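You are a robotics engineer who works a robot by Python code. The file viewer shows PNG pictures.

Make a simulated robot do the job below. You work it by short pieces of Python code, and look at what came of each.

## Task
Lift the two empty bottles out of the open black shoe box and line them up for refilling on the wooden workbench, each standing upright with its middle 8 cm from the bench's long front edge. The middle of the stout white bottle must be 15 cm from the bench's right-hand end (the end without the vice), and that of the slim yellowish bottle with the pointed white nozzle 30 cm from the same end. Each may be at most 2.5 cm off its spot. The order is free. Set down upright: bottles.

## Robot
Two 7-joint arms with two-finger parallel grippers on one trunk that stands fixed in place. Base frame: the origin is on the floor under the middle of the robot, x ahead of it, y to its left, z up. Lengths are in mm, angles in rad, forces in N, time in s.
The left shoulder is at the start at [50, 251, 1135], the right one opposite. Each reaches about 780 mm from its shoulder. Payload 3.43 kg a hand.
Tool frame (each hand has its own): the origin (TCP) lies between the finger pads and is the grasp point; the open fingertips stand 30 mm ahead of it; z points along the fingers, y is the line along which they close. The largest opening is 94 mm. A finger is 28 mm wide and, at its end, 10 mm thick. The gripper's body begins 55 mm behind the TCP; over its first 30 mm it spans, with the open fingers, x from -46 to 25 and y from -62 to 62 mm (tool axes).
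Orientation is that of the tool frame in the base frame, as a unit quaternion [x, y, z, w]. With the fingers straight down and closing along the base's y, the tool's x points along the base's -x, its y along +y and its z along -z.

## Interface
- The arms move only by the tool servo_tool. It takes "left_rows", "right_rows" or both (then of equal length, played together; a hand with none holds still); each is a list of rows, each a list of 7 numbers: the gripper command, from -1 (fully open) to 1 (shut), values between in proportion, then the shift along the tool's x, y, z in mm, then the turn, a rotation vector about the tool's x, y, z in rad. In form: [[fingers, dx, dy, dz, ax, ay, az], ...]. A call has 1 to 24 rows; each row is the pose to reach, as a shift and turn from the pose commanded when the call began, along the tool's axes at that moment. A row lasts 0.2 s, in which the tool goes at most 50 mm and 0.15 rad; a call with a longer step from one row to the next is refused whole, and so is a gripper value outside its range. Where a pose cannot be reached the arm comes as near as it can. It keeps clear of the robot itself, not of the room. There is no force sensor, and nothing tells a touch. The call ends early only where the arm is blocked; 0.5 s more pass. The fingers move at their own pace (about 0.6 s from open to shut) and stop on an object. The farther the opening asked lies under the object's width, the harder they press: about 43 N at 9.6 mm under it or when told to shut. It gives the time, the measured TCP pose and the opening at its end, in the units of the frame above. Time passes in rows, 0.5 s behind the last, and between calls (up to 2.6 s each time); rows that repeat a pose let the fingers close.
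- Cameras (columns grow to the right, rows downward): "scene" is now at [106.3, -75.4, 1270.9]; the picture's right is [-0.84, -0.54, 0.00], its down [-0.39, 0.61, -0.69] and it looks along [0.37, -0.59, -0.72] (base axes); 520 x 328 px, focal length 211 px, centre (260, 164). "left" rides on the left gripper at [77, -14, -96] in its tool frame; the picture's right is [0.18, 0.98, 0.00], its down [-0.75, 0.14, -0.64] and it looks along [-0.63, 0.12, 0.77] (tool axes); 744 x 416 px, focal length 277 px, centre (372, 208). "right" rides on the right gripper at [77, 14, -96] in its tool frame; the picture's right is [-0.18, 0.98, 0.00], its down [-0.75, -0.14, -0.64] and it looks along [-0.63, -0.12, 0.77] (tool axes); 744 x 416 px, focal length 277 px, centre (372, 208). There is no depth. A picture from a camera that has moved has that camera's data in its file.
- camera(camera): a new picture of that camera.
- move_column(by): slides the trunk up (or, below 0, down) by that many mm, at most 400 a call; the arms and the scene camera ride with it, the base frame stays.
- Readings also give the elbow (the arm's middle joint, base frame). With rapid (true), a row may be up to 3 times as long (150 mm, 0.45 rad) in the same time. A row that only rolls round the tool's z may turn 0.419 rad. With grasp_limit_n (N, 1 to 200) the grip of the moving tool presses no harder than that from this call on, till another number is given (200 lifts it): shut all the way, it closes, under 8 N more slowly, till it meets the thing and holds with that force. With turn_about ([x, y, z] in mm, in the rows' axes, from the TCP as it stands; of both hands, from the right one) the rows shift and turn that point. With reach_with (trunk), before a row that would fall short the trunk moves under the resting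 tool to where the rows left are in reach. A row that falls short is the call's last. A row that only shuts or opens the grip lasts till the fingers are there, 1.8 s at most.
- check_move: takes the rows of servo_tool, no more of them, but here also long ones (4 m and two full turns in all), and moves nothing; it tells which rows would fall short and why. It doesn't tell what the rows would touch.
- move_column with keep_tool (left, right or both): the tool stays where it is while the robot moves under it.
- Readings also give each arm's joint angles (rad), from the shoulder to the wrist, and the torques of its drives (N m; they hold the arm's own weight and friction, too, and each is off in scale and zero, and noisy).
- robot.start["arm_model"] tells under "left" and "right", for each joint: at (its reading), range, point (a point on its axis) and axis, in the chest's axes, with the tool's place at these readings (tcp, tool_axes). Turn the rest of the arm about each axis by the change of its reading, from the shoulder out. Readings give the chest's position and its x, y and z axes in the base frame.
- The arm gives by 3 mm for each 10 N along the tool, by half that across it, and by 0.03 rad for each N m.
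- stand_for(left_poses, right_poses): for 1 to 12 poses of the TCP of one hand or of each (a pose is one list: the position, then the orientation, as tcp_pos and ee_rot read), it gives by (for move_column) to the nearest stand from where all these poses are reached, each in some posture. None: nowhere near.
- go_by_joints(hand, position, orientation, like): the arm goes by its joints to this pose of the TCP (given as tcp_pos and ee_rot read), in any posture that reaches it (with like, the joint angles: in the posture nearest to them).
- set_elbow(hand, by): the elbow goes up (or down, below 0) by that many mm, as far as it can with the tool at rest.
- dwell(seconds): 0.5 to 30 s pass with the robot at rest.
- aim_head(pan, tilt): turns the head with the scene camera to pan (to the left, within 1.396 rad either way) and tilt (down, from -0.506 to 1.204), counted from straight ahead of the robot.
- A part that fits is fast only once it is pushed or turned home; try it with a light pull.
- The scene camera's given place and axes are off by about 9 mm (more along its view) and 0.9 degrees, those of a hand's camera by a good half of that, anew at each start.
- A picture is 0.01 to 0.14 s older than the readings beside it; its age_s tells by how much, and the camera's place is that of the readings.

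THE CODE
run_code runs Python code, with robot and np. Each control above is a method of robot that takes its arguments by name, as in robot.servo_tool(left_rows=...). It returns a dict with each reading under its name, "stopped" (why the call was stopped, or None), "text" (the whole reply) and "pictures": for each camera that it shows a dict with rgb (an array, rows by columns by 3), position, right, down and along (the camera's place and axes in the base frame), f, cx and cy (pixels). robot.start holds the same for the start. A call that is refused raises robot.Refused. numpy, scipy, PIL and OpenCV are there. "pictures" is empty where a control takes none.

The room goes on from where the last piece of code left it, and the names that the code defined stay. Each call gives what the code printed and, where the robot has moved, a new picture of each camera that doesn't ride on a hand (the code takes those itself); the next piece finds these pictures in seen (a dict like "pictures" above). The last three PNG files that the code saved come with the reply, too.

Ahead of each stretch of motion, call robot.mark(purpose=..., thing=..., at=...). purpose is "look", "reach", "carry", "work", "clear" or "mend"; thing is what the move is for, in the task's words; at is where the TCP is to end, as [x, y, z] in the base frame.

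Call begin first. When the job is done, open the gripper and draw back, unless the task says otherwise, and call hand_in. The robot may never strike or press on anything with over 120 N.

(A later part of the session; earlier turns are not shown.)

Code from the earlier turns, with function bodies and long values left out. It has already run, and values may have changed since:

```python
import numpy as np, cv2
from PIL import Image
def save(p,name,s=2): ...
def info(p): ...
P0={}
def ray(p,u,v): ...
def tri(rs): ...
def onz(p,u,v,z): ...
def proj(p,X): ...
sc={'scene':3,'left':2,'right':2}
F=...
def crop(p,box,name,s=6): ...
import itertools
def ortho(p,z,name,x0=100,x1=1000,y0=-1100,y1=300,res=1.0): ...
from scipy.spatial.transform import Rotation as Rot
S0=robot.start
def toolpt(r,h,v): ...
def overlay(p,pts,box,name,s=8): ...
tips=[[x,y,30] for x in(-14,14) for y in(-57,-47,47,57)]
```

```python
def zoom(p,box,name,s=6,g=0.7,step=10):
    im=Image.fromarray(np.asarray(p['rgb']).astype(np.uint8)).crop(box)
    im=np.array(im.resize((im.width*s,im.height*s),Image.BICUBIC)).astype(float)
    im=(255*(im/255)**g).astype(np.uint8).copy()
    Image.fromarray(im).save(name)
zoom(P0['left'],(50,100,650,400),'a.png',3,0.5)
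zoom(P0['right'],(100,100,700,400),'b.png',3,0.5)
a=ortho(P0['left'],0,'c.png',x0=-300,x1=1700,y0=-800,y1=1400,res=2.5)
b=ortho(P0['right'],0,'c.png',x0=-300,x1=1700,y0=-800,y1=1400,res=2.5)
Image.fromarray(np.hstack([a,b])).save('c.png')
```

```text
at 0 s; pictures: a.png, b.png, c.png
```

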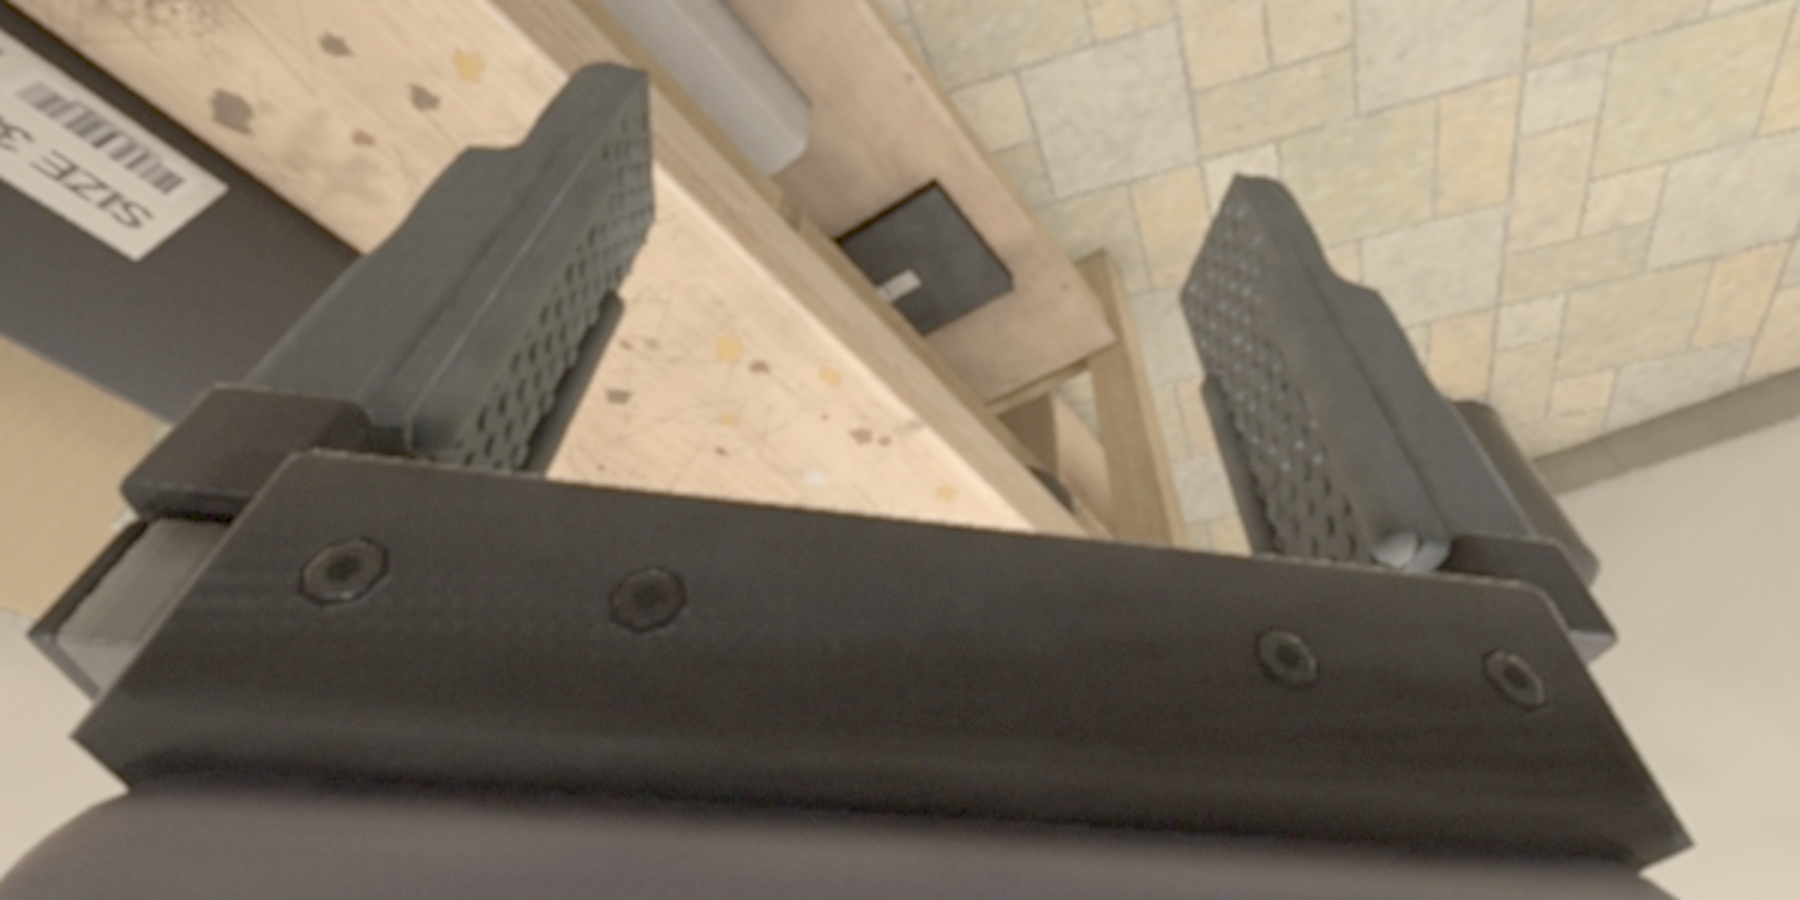

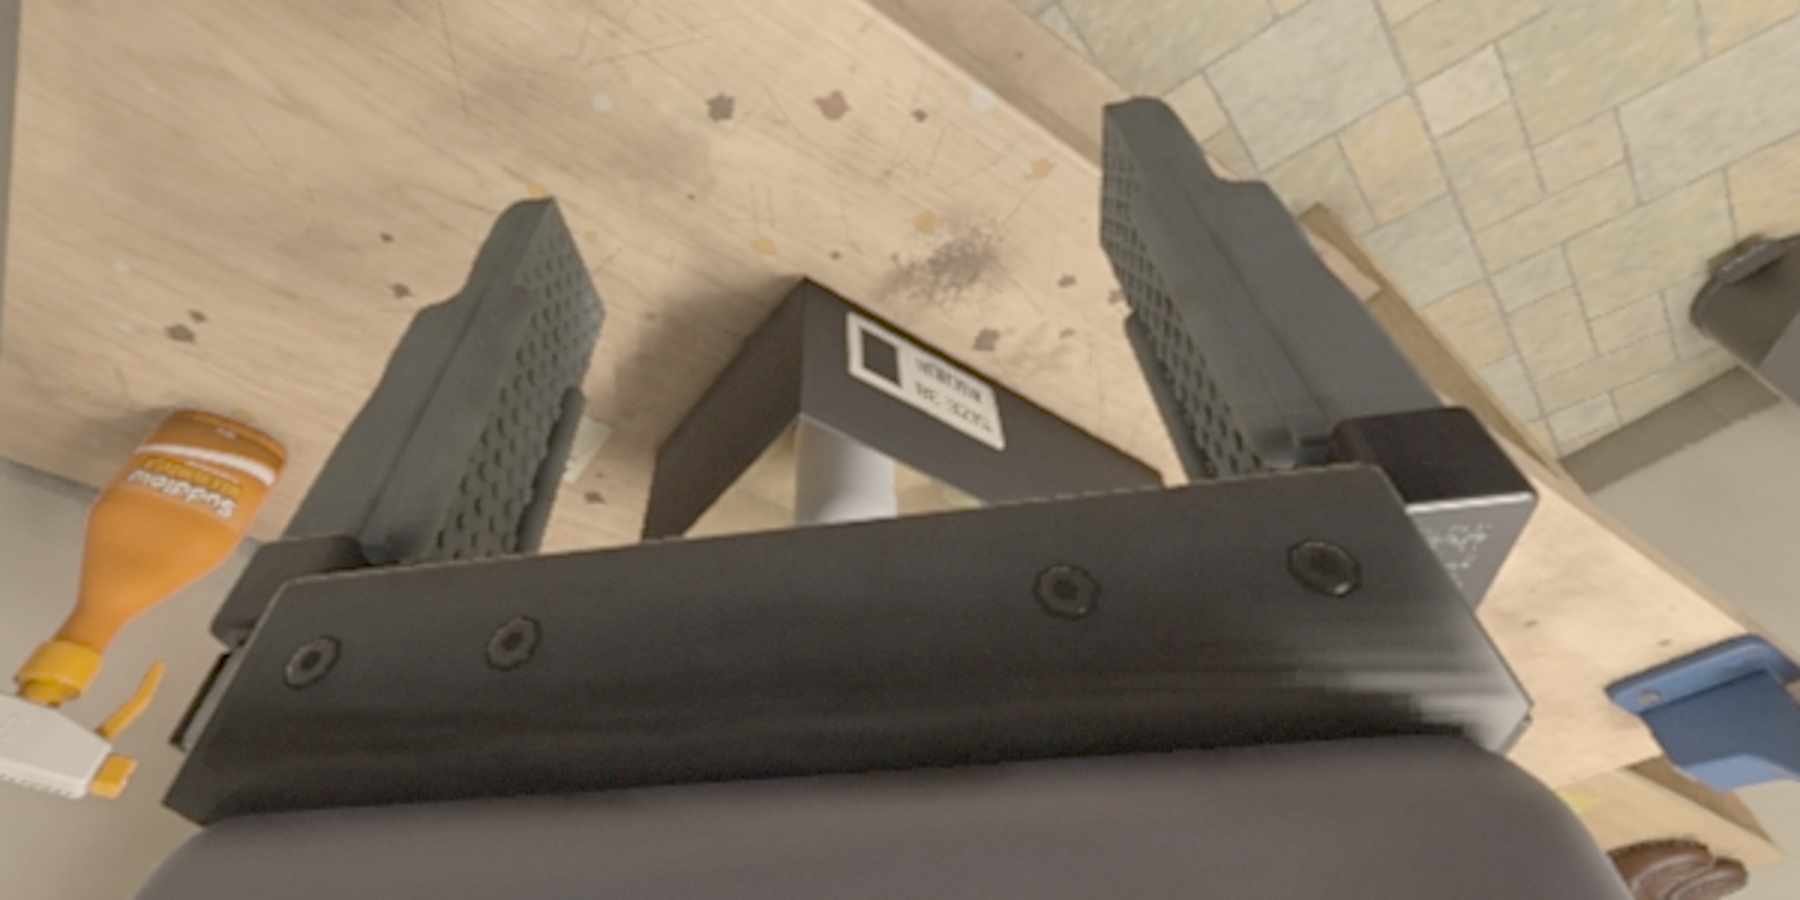

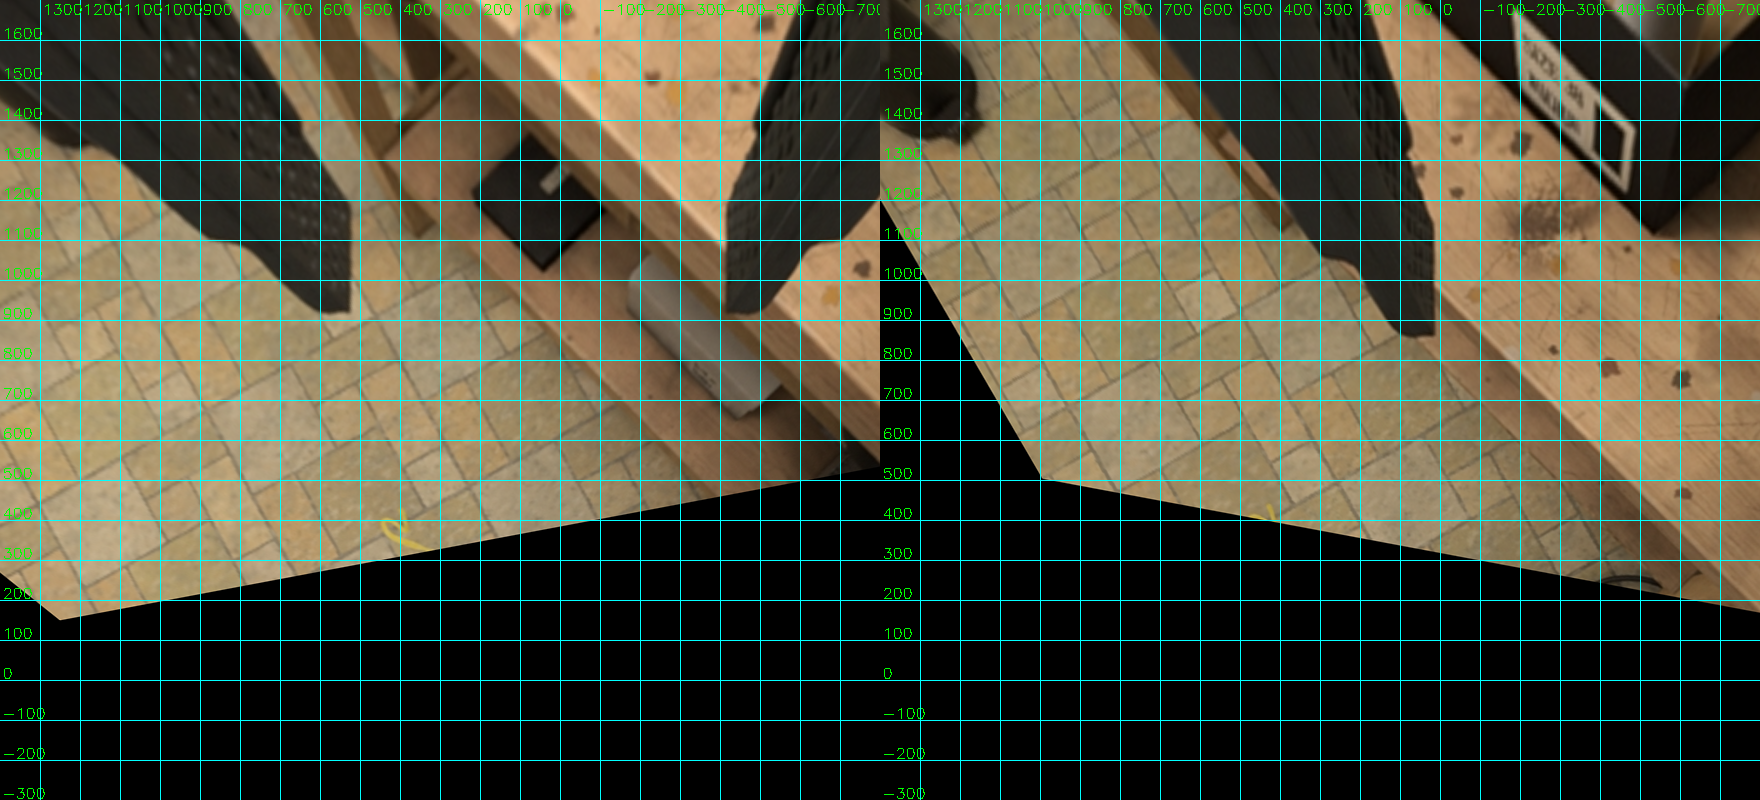

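```python
from scipy.optimize import least_squares
def patch(p,X,half,res):
    g=np.arange(-half,half+1)*res
    A,B=np.meshgrid(g,g,indexing='ij')
    D=np.stack([X[0]+A,X[1]+B,np.full_like(A,X[2],dtype=float)],-1)-np.array(p['position'])
    zz=D@np.array(p['along'])
    u=p['cx']+p['f']*(D@np.array(p['right']))/zz-0.5;v=p['cy']+p['f']*(D@np.array(p['down']))/zz-0.5
    H,W=p['rgb'].shape[:2]
    if u.min()<0 or v.min()<0 or u.max()>W-1 or v.max()>H-1 or zz.min()<=0: return None
    im=cv2.remap(np.asarray(p['rgb']).astype(np.float32),u.astype(np.float32),v.astype(np.float32),cv2.INTER_CUBIC)
    im=np.log(np.clip(im.mean(-1),1,None)+5)
    return (cv2.GaussianBlur(im,(0,0),0.9)-cv2.GaussianBlur(im,(0,0),5)).astype(np.float32)
def match(pa,pb,X,off=(0,0),half=14,srch=8,res=1.5):
    a=patch(pa,X,half,res);Xb=np.array(X,float)+[off[0],off[1],0];b=patch(pb,Xb,half+srch,res)
    if a is None or b is None: return None
    m=cv2.matchTemplate(b,a,cv2.TM_CCOEFF_NORMED);i,j=np.unravel_index(m.argmax(),m.shape)
    if i in(0,2*srch) or j in (0,2*srch): return None
    H=np.array([[m[i+1,j]+m[i-1,j]-2*m[i,j],(m[i+1,j+1]+m[i-1,j-1]-m[i+1,j-1]-m[i-1,j+1])/4],[0,m[i,j+1]+m[i,j-1]-2*m[i,j]]]);H[1,0]=H[0,1]
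    ev=np.linalg.eigvalsh(-H)
    if ev[0]<0.015: return None
    d=-np.linalg.solve(H,[(m[i+1,j]-m[i-1,j])/2,(m[i,j+1]-m[i,j-1])/2])
    return m[i,j],Xb+[(i-srch+d[0])*res,(j-srch+d[1])*res,0]
obs=[] # (kind, {view:(u,v)})
for x in range(400,1300,90):
    for y in range(0,1200,90):
        X=np.array([x,y,0.]);r=match(P0['left'],P0['right'],X,(0,15),half=14,srch=9,res=5)
        if r and r[0]>0.75: obs.append(('floor',{'l0':proj(P0['left'],X),'r0':proj(P0['right'],r[1])}));print('floor',X,(r[1]-X).round(1),round(r[0],2))
for xy in [(561,-293),(522,-242),(565,-241),(439,-256),(497,-312),(461,-323),(474,-380),(460,-420),(378,-365),(367,-423),(392,-319),(448,-649),(411,-640),(454,-808),(444,-788),(669,-606),(350,-483),(540,-210),(521,-188),(668,-79),(680,-22),(680,-62),(718,-141),(757,-82),(729,-79),(730,0),(675,-134)]:
    X=np.array([*xy,862.]);d={'s0':proj(P0['scene'],X)}
    for c,k,off in(('right','r0',(0,0)),('left','l0',(-14,-32))):
        r=match(P0['scene'],P0[c],X,off,half=10,srch=6,res=1.5)
        if r and r[0]>0.7: d[k]=proj(P0[c],r[1]);print(c,X,(r[1]-X).round(1),round(r[0],2))
    if len(d)>1: obs.append(('bench',d))
```

```text
floor [490.   0.   0.] [13.4 28.   0. ] 0.93
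floor [490.  90.   0.] [12.1 29.7  0. ] 0.94
floor [580.   0.   0.] [14.1 29.1  0. ] 0.96
floor [580.  90.   0.] [13.  29.4  0. ] 0.92
floor [580. 180.   0.] [12.7 29.6  0. ] 0.93
floor [580. 270.   0.] [11.7 31.3  0. ] 0.95
floor [580. 360.   0.] [11.1 32.8  0. ] 0.94
floor [580. 450.   0.] [11.5 33.9  0. ] 0.94
floor [580. 540.   0.] [ 9.9 36.4  0. ] 0.96
floor [580. 630.   0.] [ 9.5 36.6  0. ] 0.94
floor [670.   0.   0.] [13.6 31.2  0. ] 0.92
floor [670.  90.   0.] [14.  30.7  0. ] 0.94
floor [670. 180.   0.] [13.  31.4  0. ] 0.93
floor [670. 270.   0.] [12.6 32.9  0. ] 0.91
floor [670. 360.   0.] [12.8 34.2  0. ] 0.96
floor [670. 450.   0.] [11.1 35.5  0. ] 0.95
floor [670. 540.   0.] [11.3 36.9  0. ] 0.93
floor [670. 630.   0.] [11.2 38.6  0. ] 0.93
floor [670. 720.   0.] [11.9 40.7  0. ] 0.84
floor [670. 810.   0.] [10.1 44.3  0. ] 0.96
floor [760. 180.   0.] [13.6 33.2  0. ] 0.93
floor [760. 270.   0.] [13.4 33.4  0. ] 0.93
floor [760. 360.   0.] [12.9 35.7  0. ] 0.95
floor [760. 450.   0.] [12.9 36.7  0. ] 0.93
floor [760. 540.   0.] [12.3 37.1  0. ] 0.9
floor [760. 630.   0.] [11.3 40.5  0. ] 0.94
floor [760. 720.   0.] [12.2 41.6  0. ] 0.91
floor [760. 810.   0.] [10.4 44.7  0. ] 0.96
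floor [760. 900.   0.] [10.4 48.3  0. ] 0.93
floor [850. 270.   0.] [13.5 35.4  0. ] 0.81
floor [850. 360.   0.] [13.1 36.5  0. ] 0.9
floor [850. 450.   0.] [14.  37.9  0. ] 0.92
floor [850. 720.   0.] [13.5 43.2  0. ] 0.92
floor [850. 810.   0.] [12.5 46.9  0. ] 0.91
floor [850. 900.   0.] [13.3 50.4  0. ] 0.93
floor [850. 990.   0.] [13.7 52.6  0. ] 0.92
floor [940. 360.   0.] [14.7 38.4  0. ] 0.95
floor [940. 450.   0.] [13.9 39.7  0. ] 0.93
floor [940. 810.   0.] [14.9 49.6  0. ] 0.96
floor [940. 900.   0.] [14.9 50.7  0. ] 0.96
floor [940. 990.   0.] [13.3 54.9  0. ] 0.95
floor [1030.  990.    0.] [15.2 56.3  0. ] 0.94
right [ 561. -293.  862.] [-0.7  1.1  0. ] 0.93
left [ 561. -293.  862.] [-13.2 -32.5   0. ] 0.96
right [ 522. -242.  862.] [-0.3  0.2  0. ] 0.98
left [ 522. -242.  862.] [-13.9 -31.2   0. ] 0.97
right [ 565. -241.  862.] [-1.   0.5  0. ] 0.94
left [ 565. -241.  862.] [-13.7 -31.2   0. ] 0.94
right [ 439. -256.  862.] [ 1.7 -0.9  0. ] 0.85
left [ 439. -256.  862.] [-14.  -31.2   0. ] 0.91
right [ 497. -312.  862.] [0.4 0.4 0. ] 0.88
left [ 497. -312.  862.] [-13.7 -33.7   0. ] 0.89
right [ 461. -323.  862.] [ 0.8 -0.1  0. ] 0.88
left [ 461. -323.  862.] [-14.2 -33.5   0. ] 0.9
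right [ 460. -420.  862.] [ 2.5 -1.   0. ] 0.8
right [ 378. -365.  862.] [ 2.7 -0.8  0. ] 0.97
right [ 367. -423.  862.] [ 3.3 -0.9  0. ] 0.98
right [ 392. -319.  862.] [ 2.3 -0.6  0. ] 0.95
right [ 448. -649.  862.] [ 3.7 -2.9  0. ] 0.86
right [ 411. -640.  862.] [ 3.3 -0.8  0. ] 0.9
right [ 454. -808.  862.] [ 4.9 -3.2  0. ] 0.91
right [ 444. -788.  862.] [ 4.4 -3.9  0. ] 0.93
right [ 669. -606.  862.] [1.6 0.9 0. ] 0.83
right [ 350. -483.  862.] [ 3.6 -1.5  0. ] 0.9
left [ 540. -210.  862.] [-13.9 -30.6   0. ] 0.98
left [ 521. -188.  862.] [-14.6 -29.9   0. ] 0.91
left [668. -79. 862.] [-17.3 -29.8   0. ] 0.91
left [680. -22. 862.] [-18.1 -30.4   0. ] 0.91
left [680. -62. 862.] [-17.8 -30.    0. ] 0.96
left [ 718. -141.  862.] [-16.4 -30.    0. ] 0.76
left [757. -82. 862.] [-18.8 -30.8   0. ] 0.97
left [729. -79. 862.] [-18.6 -29.8   0. ] 0.91
left [730.   0. 862.] [-20.1 -30.9   0. ] 0.97
at 0 s; pictures: none, as the robot has not moved
```

```python
V={'s0':('scene',P0['scene']),'l0':('left',P0['left']),'r0':('right',P0['right'])}
CN=['scene','left','right']
def corr(p,c):
    R=np.array([p['right'],p['down'],p['along']],float).T
    R=Rot.from_matrix(R).as_matrix()
    R2=R@Rot.from_rotvec(c[3:6]).as_matrix()
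    q=dict(p);q['position']=np.array(p['position'])+R@c[:3];q['right'],q['down'],q['along']=R2.T
    return q
def Lp(u,v):return np.array([50+u/3,100+v/3])
def Rp(u,v):return np.array([100+u/3,100+v/3])
gl=[Lp(*a) for a in [(646,71),(654,215),(1238,175),(1181,296),(344,571),(647,599),(1287,657),(1515,678),(72,737),(1693,845)]]
gr=[Rp(*a) for a in [(553,198),(604,313),(1104,105),(1101,241),(312,661),(514,642),(1066,590),(1324,567),(164,803),(1532,708)]]
def gpts(g):
    w,zt,sx,sy1,sy2,sz,cx,cy,cz,yt=g
    return [[w,-yt,zt],[-w,-yt,zt],[w,yt,zt],[-w,yt,zt],[sx,-sy1,sz],[sx,-sy2,sz],[sx,sy2,sz],[sx,sy1,sz],[cx,-cy,cz],[cx,cy,cz]]
g0=np.array([13.5,30,22,42,22,-62,22,52,-80,47.]);gs=np.array([1,1,4,15,15,10,4,15,15,0.5])
def sA(u,v):return np.array([200+u/9,v/9])
def sB(u,v):return np.array([u/8,120+v/8])
sf=[('right',[-13.5,56,29],sA(322,735)),('right',[13.5,56,29],sA(478,780)),('right',[13.5,47,30],sA(520,757)),('right',[-13.5,-47,30],sA(688,522)),('right',[13.5,-47,30],sA(828,549)),('left',[13.5,-47,30],sB(240,596)),('left',[13.5,-56,29],sB(312,545))]
def fit(verbose=True):
    def res(x,parts=False):
        C={c:x[6*i:6*i+6] for i,c in enumerate(CN)};zb=x[18];g=x[19:29]
        Q={k:corr(p,C[c]) for k,(c,p) in V.items()}
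        r1=[]
        for kind,d in obs:
            if kind=='free':
                X,_=tri([ray(Q[k],*uv) for k,uv in d.items()])
            else:
                z=0 if kind=='floor' else zb
                X=np.mean([onz(Q[k],*uv,z) for k,uv in d.items()],0)
            for k,uv in d.items(): r1+=list((proj(Q[k],X)-uv)/0.4)
        r2=[]
        for h,k,gg in(('left','l0',gl),('right','r0',gr)):
            for P,uv in zip(gpts(g),gg): r2+=list((proj(Q[k],toolpt(S0,h,P))-uv)/1.0)
        r3=[]
        for h,P,uv in sf: r3+=list((proj(Q['s0'],toolpt(S0,h,P))-uv)/1.0)
        r4=list(x[:6]/[7,7,12,.012,.012,.012])+list(x[6:12]/[4,4,6,.007,.007,.007])+list(x[12:18]/[4,4,6,.007,.007,.007])+list((g-g0)/gs)
        if parts:return r1,r2,r3,r4
        return np.array(r1+r2+r3+r4)
    x0=np.r_[np.zeros(18),880,g0]
    s=least_squares(res,x0,x_scale=np.r_[[1,1,1,.002,.002,.002]*3,np.ones(11)],loss='soft_l1')
    x=s.x;cov=np.linalg.inv(s.jac.T@s.jac);sd=np.sqrt(np.diag(cov))
    if verbose:
        for i,c in enumerate(CN):print(c,x[6*i:6*i+3].round(1),np.degrees(x[6*i+3:6*i+6]).round(2),'sd',sd[6*i:6*i+3].round(1),np.degrees(sd[6*i+3:6*i+6]).round(2))
        print('zb',x[18].round(1),sd[18].round(1),'g',x[19:].round(1))
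        print([np.sqrt(np.mean(np.square(r))).round(2) for r in res(x,True)])
    return {c:x[6*i:6*i+6] for i,c in enumerate(CN)},x[18]
CAL,ZB=fit()
```

```text
scene [ 0.6 -6.8 11.2] [ 0.41  0.72 -0.41] sd [1.  1.  0.9] [0.15 0.14 0.1 ]
left [1.1 0.9 5.3] [-0.33  0.67  0.07] sd [0.2 0.8 1.1] [0.18 0.1  0.08]
right [-0.9 -2.8 -3. ] [ 0.01 -0.53 -0.11] sd [0.3 0.8 1.2] [0.17 0.08 0.08]
zb 879.7 1.2 g [ 13.3  29.5  23.9  39.5  21.7 -63.3  23.   47.2 -73.4  47.8]
[np.float64(0.21), np.float64(0.34), np.float64(0.63), np.float64(0.72)]
at 0 s; pictures: none, as the robot has not moved
```

```python
Q0={c:corr(P0[c],CAL[c]) for c in CN}
ortho(Q0['right'],ZB,'a.png',x0=50,x1=950,y0=-1050,y1=300)
ortho(Q0['scene'],ZB,'b.png',x0=50,x1=1150,y0=-1050,y1=100)
def c1(u,v):return (50+u/8,60+v/8)
S=Q0['scene']
print('box bottom FL',onz(S,*c1(316,797),ZB).round(),'FR',onz(S,*c1(1288,667),ZB).round(), onz(Q0['right'],*Rp(805,277),ZB).round())
x,e=tri([ray(S,*c1(1230,378)),ray(Q0['right'],*Rp(801,413))]);print('top FR',x.round(),e)
zt=x[2]
for n,uv in dict(FL=(85,493),BL=(312,190),BR=(1212,124),FR=(1230,378)).items():print(n,onz(S,*c1(*uv),zt).round())
for z in range(990,1060,10):
    print(z,'white top',onz(S,*c1(922,235),z).round(),np.linalg.norm(onz(S,*c1(842,250),z)-onz(S,*c1(1002,222),z)).round(1),'nozzle tip',onz(S,*c1(579,303),z).round())
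zoom(P0['right'],(330,225,450,285),'c.png',12,0.7)
```

```text
box bottom FL [ 689. -184.  880.] FR [ 470. -404.  880.] [ 471. -403.  880.]
top FR [ 467. -401.  997.] [0.9, 0.9]
FL [ 686. -185.  997.]
BL [ 820. -318.  997.]
BR [ 599. -534.  997.]
FR [ 468. -402.  997.]
990 white top [ 630. -421.  990.] 53.3 nozzle tip [ 684. -327.  990.]
1000 white top [ 612. -409. 1000.] 51.4 nozzle tip [ 664. -318. 1000.]
1010 white top [ 593. -397. 1010.] 49.4 nozzle tip [ 643. -310. 1010.]
1020 white top [ 574. -384. 1020.] 47.5 nozzle tip [ 623. -301. 1020.]
1030 white top [ 556. -372. 1030.] 45.6 nozzle tip [ 602. -292. 1030.]
1040 white top [ 537. -360. 1040.] 43.7 nozzle tip [ 581. -284. 1040.]
1050 white top [ 518. -348. 1050.] 41.8 nozzle tip [ 561. -275. 1050.]
at 0 s; pictures: a.png, b.png, c.png
```

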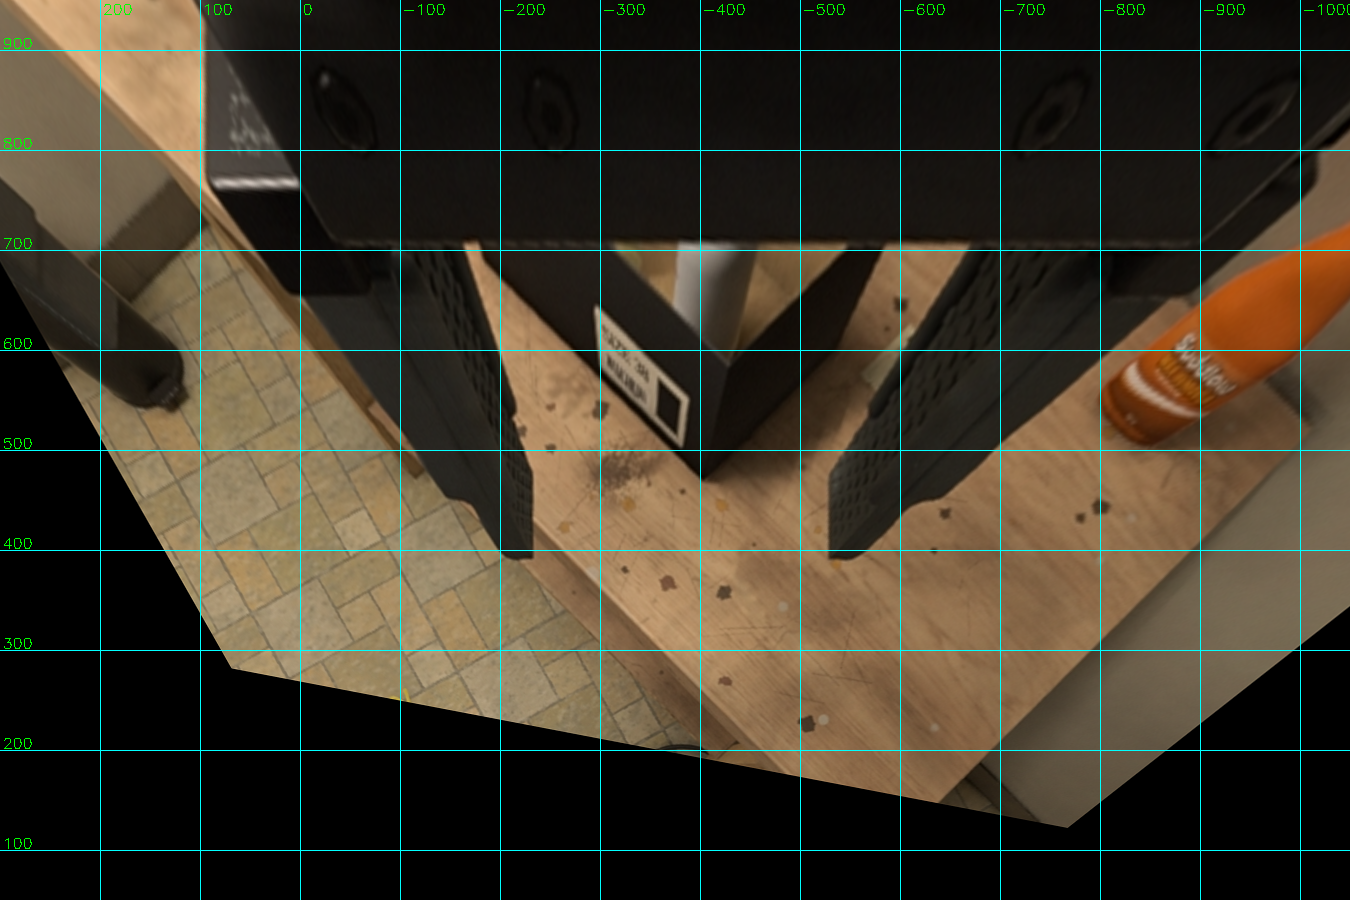

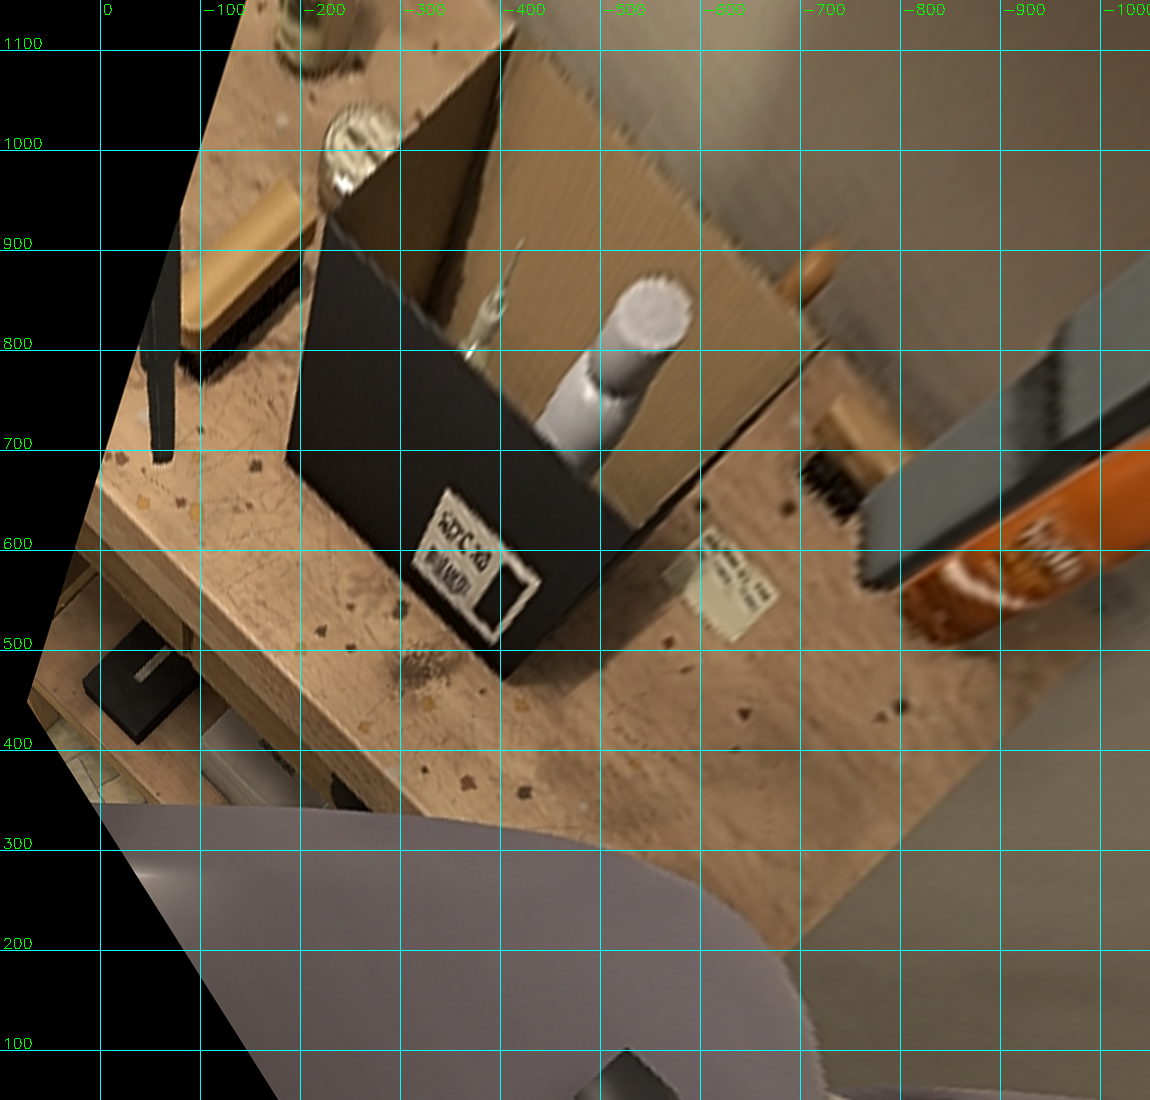

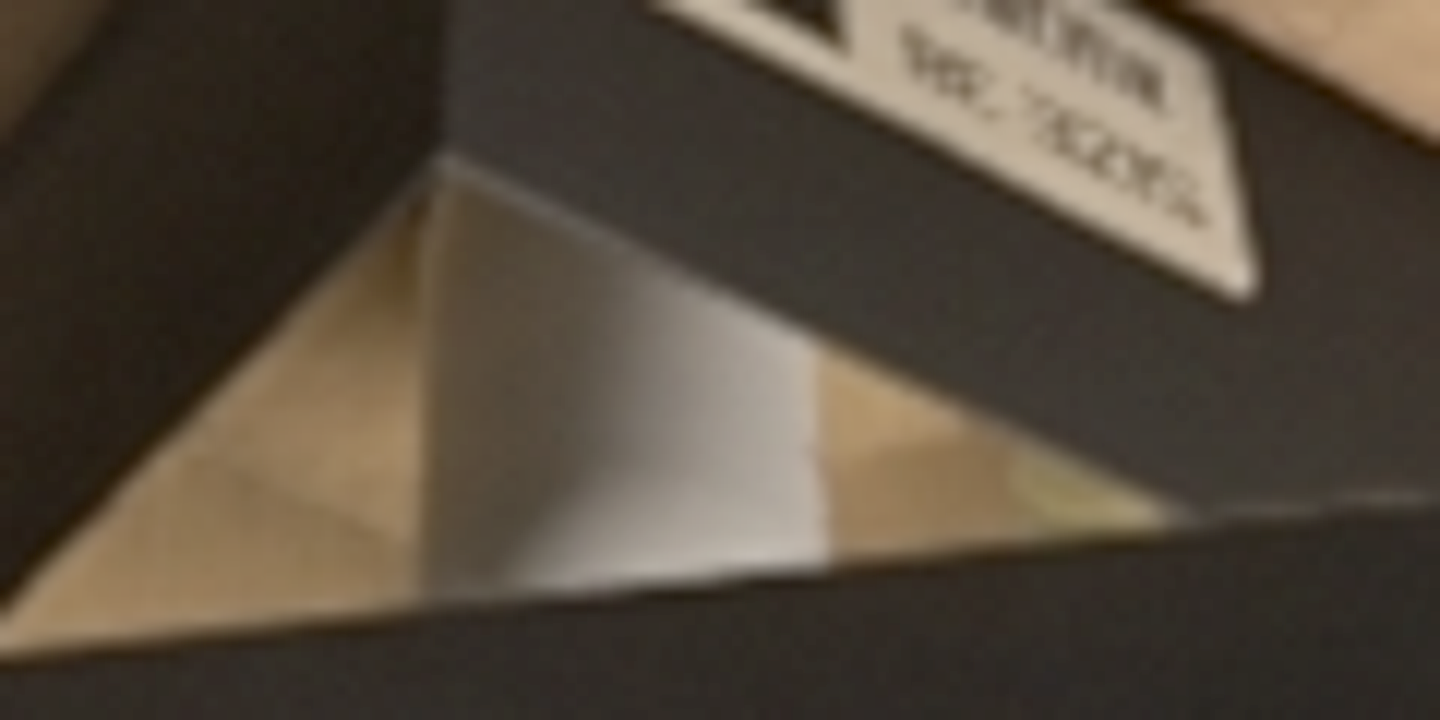

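```python
robot.mark(purpose='look',thing='shoe box and bottles',at=[264,-351,1178])
r=robot.aim_head(pan=-0.55,tilt=0.5)
print(r['text'])
S1=robot.camera(camera='scene')['pictures']['scene'];info(S1);save(S1,'a.png',3)
```

```text
t: 1.3
left_tcp_pos: [403.6, -22.7, 1110.3]
left_ee_rot: [0.0, 1.0, 0.0, 0.0]
left_opening: 94.1
left_joint angles: [1.997, 0.068, -1.557, 1.386, 1.983, -1.686, 1.347]
left_joint torques: [11.65, 2.17, 5.51, -2.34, 0.06, 0.01, 0.1]
left_elbow: [324.7, 250.6, 1257.6]
right_tcp_pos: [264.0, -351.3, 1177.6]
right_ee_rot: [0.0, 1.0, 0.0, 0.0]
right_opening: 93.9
right_joint angles: [0.098, 1.981, 0.576, 2.073, -0.848, 1.892, -2.412]
right_joint torques: [4.55, 6.73, 3.37, -3.77, -0.12, -0.03, 0.16]
right_elbow: [54.3, -518.6, 1264.6]
trunk travel left (down, up): [-350.0, 82.0]
chest position: [0.3, 0.8, 1134.2]
chest axes: [[1.0, 0.0, 0.0], [0.0, 1.0, 0.0], [0.0, 0.0, 1.0]]
head pan, tilt: [-0.55, 0.497]
{'position': [145.6, -53.4, 1300.4], 'right': [-0.523, -0.853, 0.0], 'down': [-0.407, 0.25, -0.878], 'along': [0.749, -0.459, -0.478], 'f': 210.7, 'cx': 260.0, 'cy': 164.0, 'age_s': 0.047, 'rgb': (328, 520, 3)}
at 1 s; pictures: scene, a.png
```

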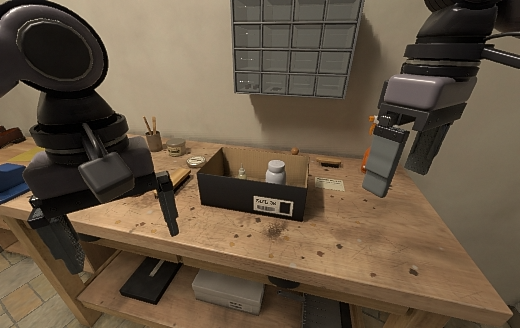

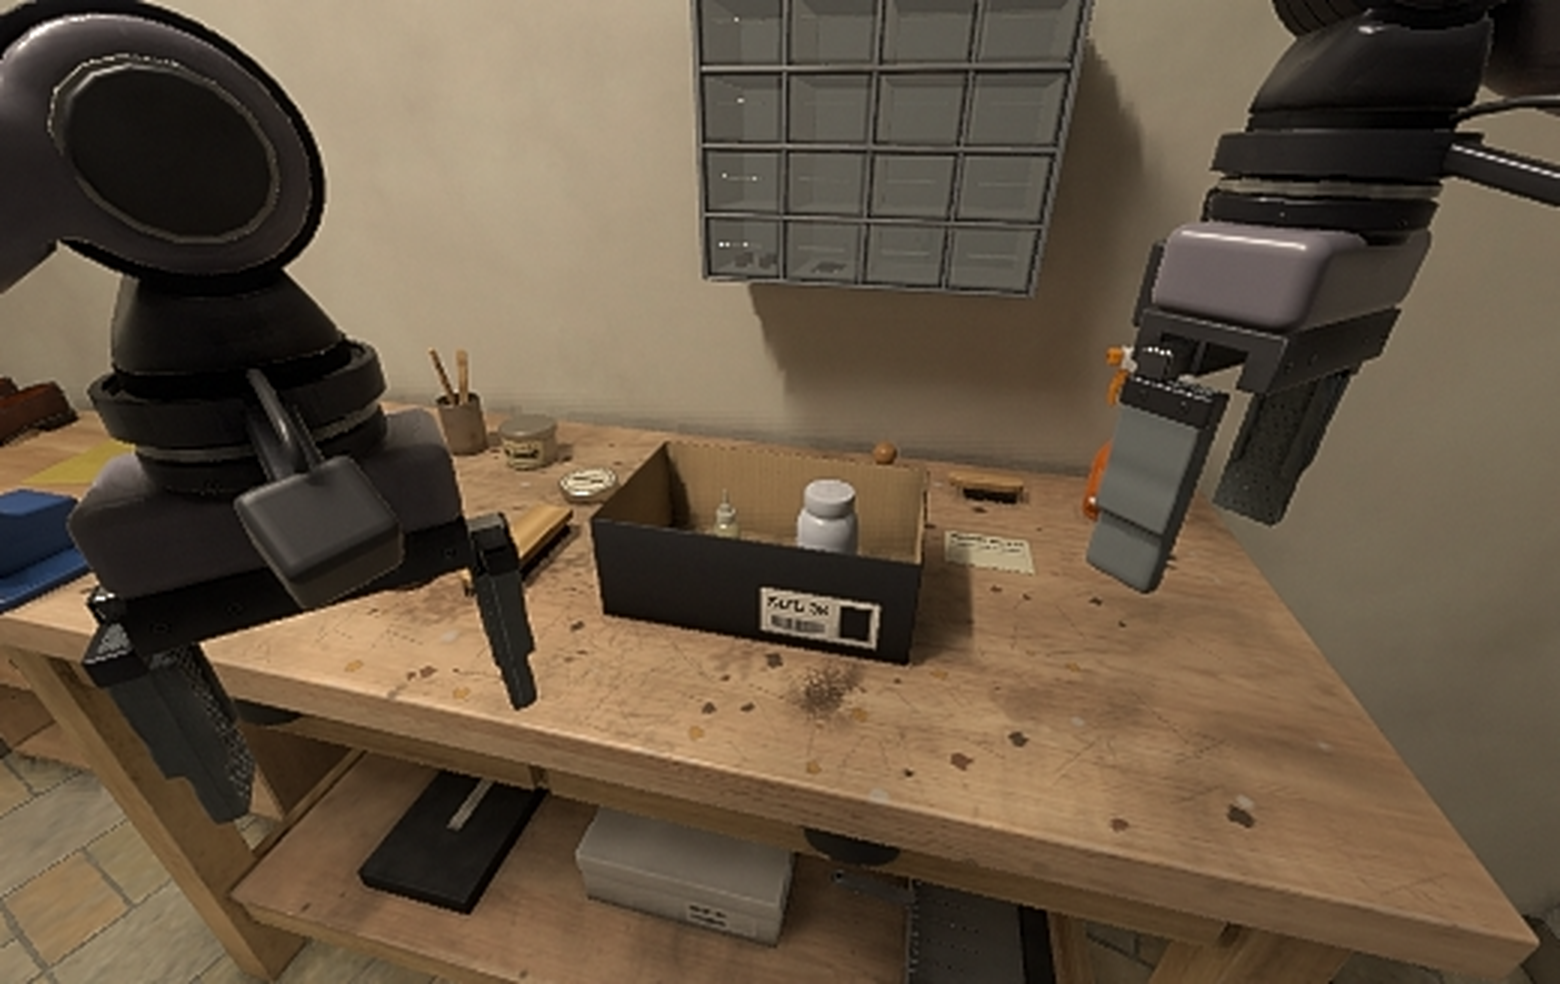

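```python
V['s1']=('scene',S1)
def addview(k,ref_list,pts,z=None,thr=0.7):
    c,p=V[k];q=corr(p,CAL[c]);n=0
    for xy in pts:
        X=np.array([xy[0],xy[1],ZB if z is None else z]);d={k:proj(q,X)}
        for rk in ref_list:
            q2=corr(V[rk][1],CAL[V[rk][0]])
            r=match(q,q2,X,half=10,srch=5,res=1.5)
            if r and r[0]>thr: d[rk]=proj(q2,r[1]);print(k,rk,X[:2].round(),(r[1]-X)[:2].round(1),round(r[0],2))
        if len(d)>1: obs.append(('bench',d));n+=1
    return n
STAIN=[(540,-300),(502,-250),(544,-250),(423,-264),(480,-318),(446,-329),(458,-382),(444,-421),(367,-367),(358,-424),(380,-325),(437,-645),(400,-634),(442,-800),(432,-780),(344,-483),(519,-221),(502,-199),(640,-96),(648,-43),(648,-80),(684,-155),(269,-425),(228,-512),(222,-634),(508,-568),(643,-600)]
addview('s1',['r0','l0','s0'],STAIN,thr=0.8)
CAL,ZB=fit()
q1=corr(S1,CAL['scene'])
ortho(q1,ZB,'a.png',x0=0,x1=950,y0=-1050,y1=100)
zoom(S1,(220,135,320,200),'b.png',14)
zoom(S1,(400,220,520,328),'c.png',9)
```

```text
s1 r0 [ 540. -300.] [ 0.5 -0.6] 0.88
s1 l0 [ 540. -300.] [ 0.8 -0.8] 0.87
s1 s0 [ 540. -300.] [ 0.8 -1.1] 0.86
s1 r0 [ 502. -250.] [ 0.4 -0.8] 0.96
s1 l0 [ 502. -250.] [ 0.7 -0.9] 0.96
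s1 s0 [ 502. -250.] [ 0.6 -0.7] 0.95
s1 r0 [ 544. -250.] [ 0.4 -0.8] 0.94
s1 l0 [ 544. -250.] [ 0.7 -0.8] 0.93
s1 s0 [ 544. -250.] [ 0.5 -0.8] 0.94
s1 r0 [ 423. -264.] [ 0.6 -1.3] 0.86
s1 l0 [ 423. -264.] [ 0.6 -0.7] 0.85
s1 s0 [ 423. -264.] [ 0.2 -0.5] 0.85
s1 r0 [ 480. -318.] [ 0.3 -0.5] 0.91
s1 l0 [ 480. -318.] [ 0.6 -0.9] 0.89
s1 s0 [ 480. -318.] [ 0.6 -0.8] 0.84
s1 r0 [ 446. -329.] [ 0.1 -0.8] 0.88
s1 l0 [ 446. -329.] [ 0.2 -0.8] 0.87
s1 s0 [ 446. -329.] [ 0.4 -0.6] 0.86
s1 r0 [ 444. -421.] [ 1.  -1.6] 0.83
s1 r0 [ 367. -367.] [ 0.4 -1.1] 0.98
s1 s0 [ 367. -367.] [ 0.3 -0.9] 0.97
s1 r0 [ 358. -424.] [ 0.5 -1.1] 0.98
s1 s0 [ 358. -424.] [ 0.3 -1.2] 0.98
s1 r0 [ 380. -325.] [ 0.5 -1. ] 0.96
s1 s0 [ 380. -325.] [ 0.3 -0.8] 0.96
s1 s0 [ 437. -645.] [ 0.5 -0.9] 0.96
s1 r0 [ 400. -634.] [ 1.2 -2.2] 0.94
s1 s0 [ 400. -634.] [ 1.7 -3.5] 0.93
s1 r0 [ 344. -483.] [ 0.3 -1.5] 0.96
s1 s0 [ 344. -483.] [ 0.3 -1.6] 0.91
s1 l0 [ 519. -221.] [ 0.8 -0.8] 0.94
s1 s0 [ 519. -221.] [ 0.5 -0.5] 0.96
s1 l0 [ 502. -199.] [ 0.7 -0.9] 0.88
s1 s0 [ 502. -199.] [ 0.7 -0.6] 0.87
s1 l0 [648. -43.] [ 0.9 -0.8] 0.87
s1 s0 [648. -43.] [ 0.7 -0.5] 0.89
s1 s0 [ 684. -155.] [ 0.8 -0.3] 0.95
s1 r0 [ 269. -425.] [ 0.3 -1.3] 0.98
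s1 r0 [ 228. -512.] [ 0.3 -1.4] 0.97
s1 r0 [ 222. -634.] [ 0.6 -2.3] 0.92
s1 s0 [ 508. -568.] [ 0.6 -1.7] 0.95
s1 r0 [ 643. -600.] [ 1.3 -2. ] 0.82
scene [ 0.7 -7.4 11.7] [ 0.34  0.73 -0.5 ] sd [0.7 0.6 0.6] [0.08 0.08 0.04]
left [1.1 1.  5.6] [-0.21  0.7   0.1 ] sd [0.2 0.7 0.9] [0.12 0.07 0.07]
right [-0.9 -2.7 -2.7] [ 0.1  -0.51 -0.15] sd [0.3 0.7 0.9] [0.11 0.07 0.07]
zb 879.2 0.8 g [ 13.3  29.7  23.7  39.4  21.6 -63.1  22.9  47.1 -73.1  47.8]
[np.float64(0.2), np.float64(0.35), np.float64(0.73), np.float64(0.71)]
at 1 s; pictures: a.png, b.png, c.png
```

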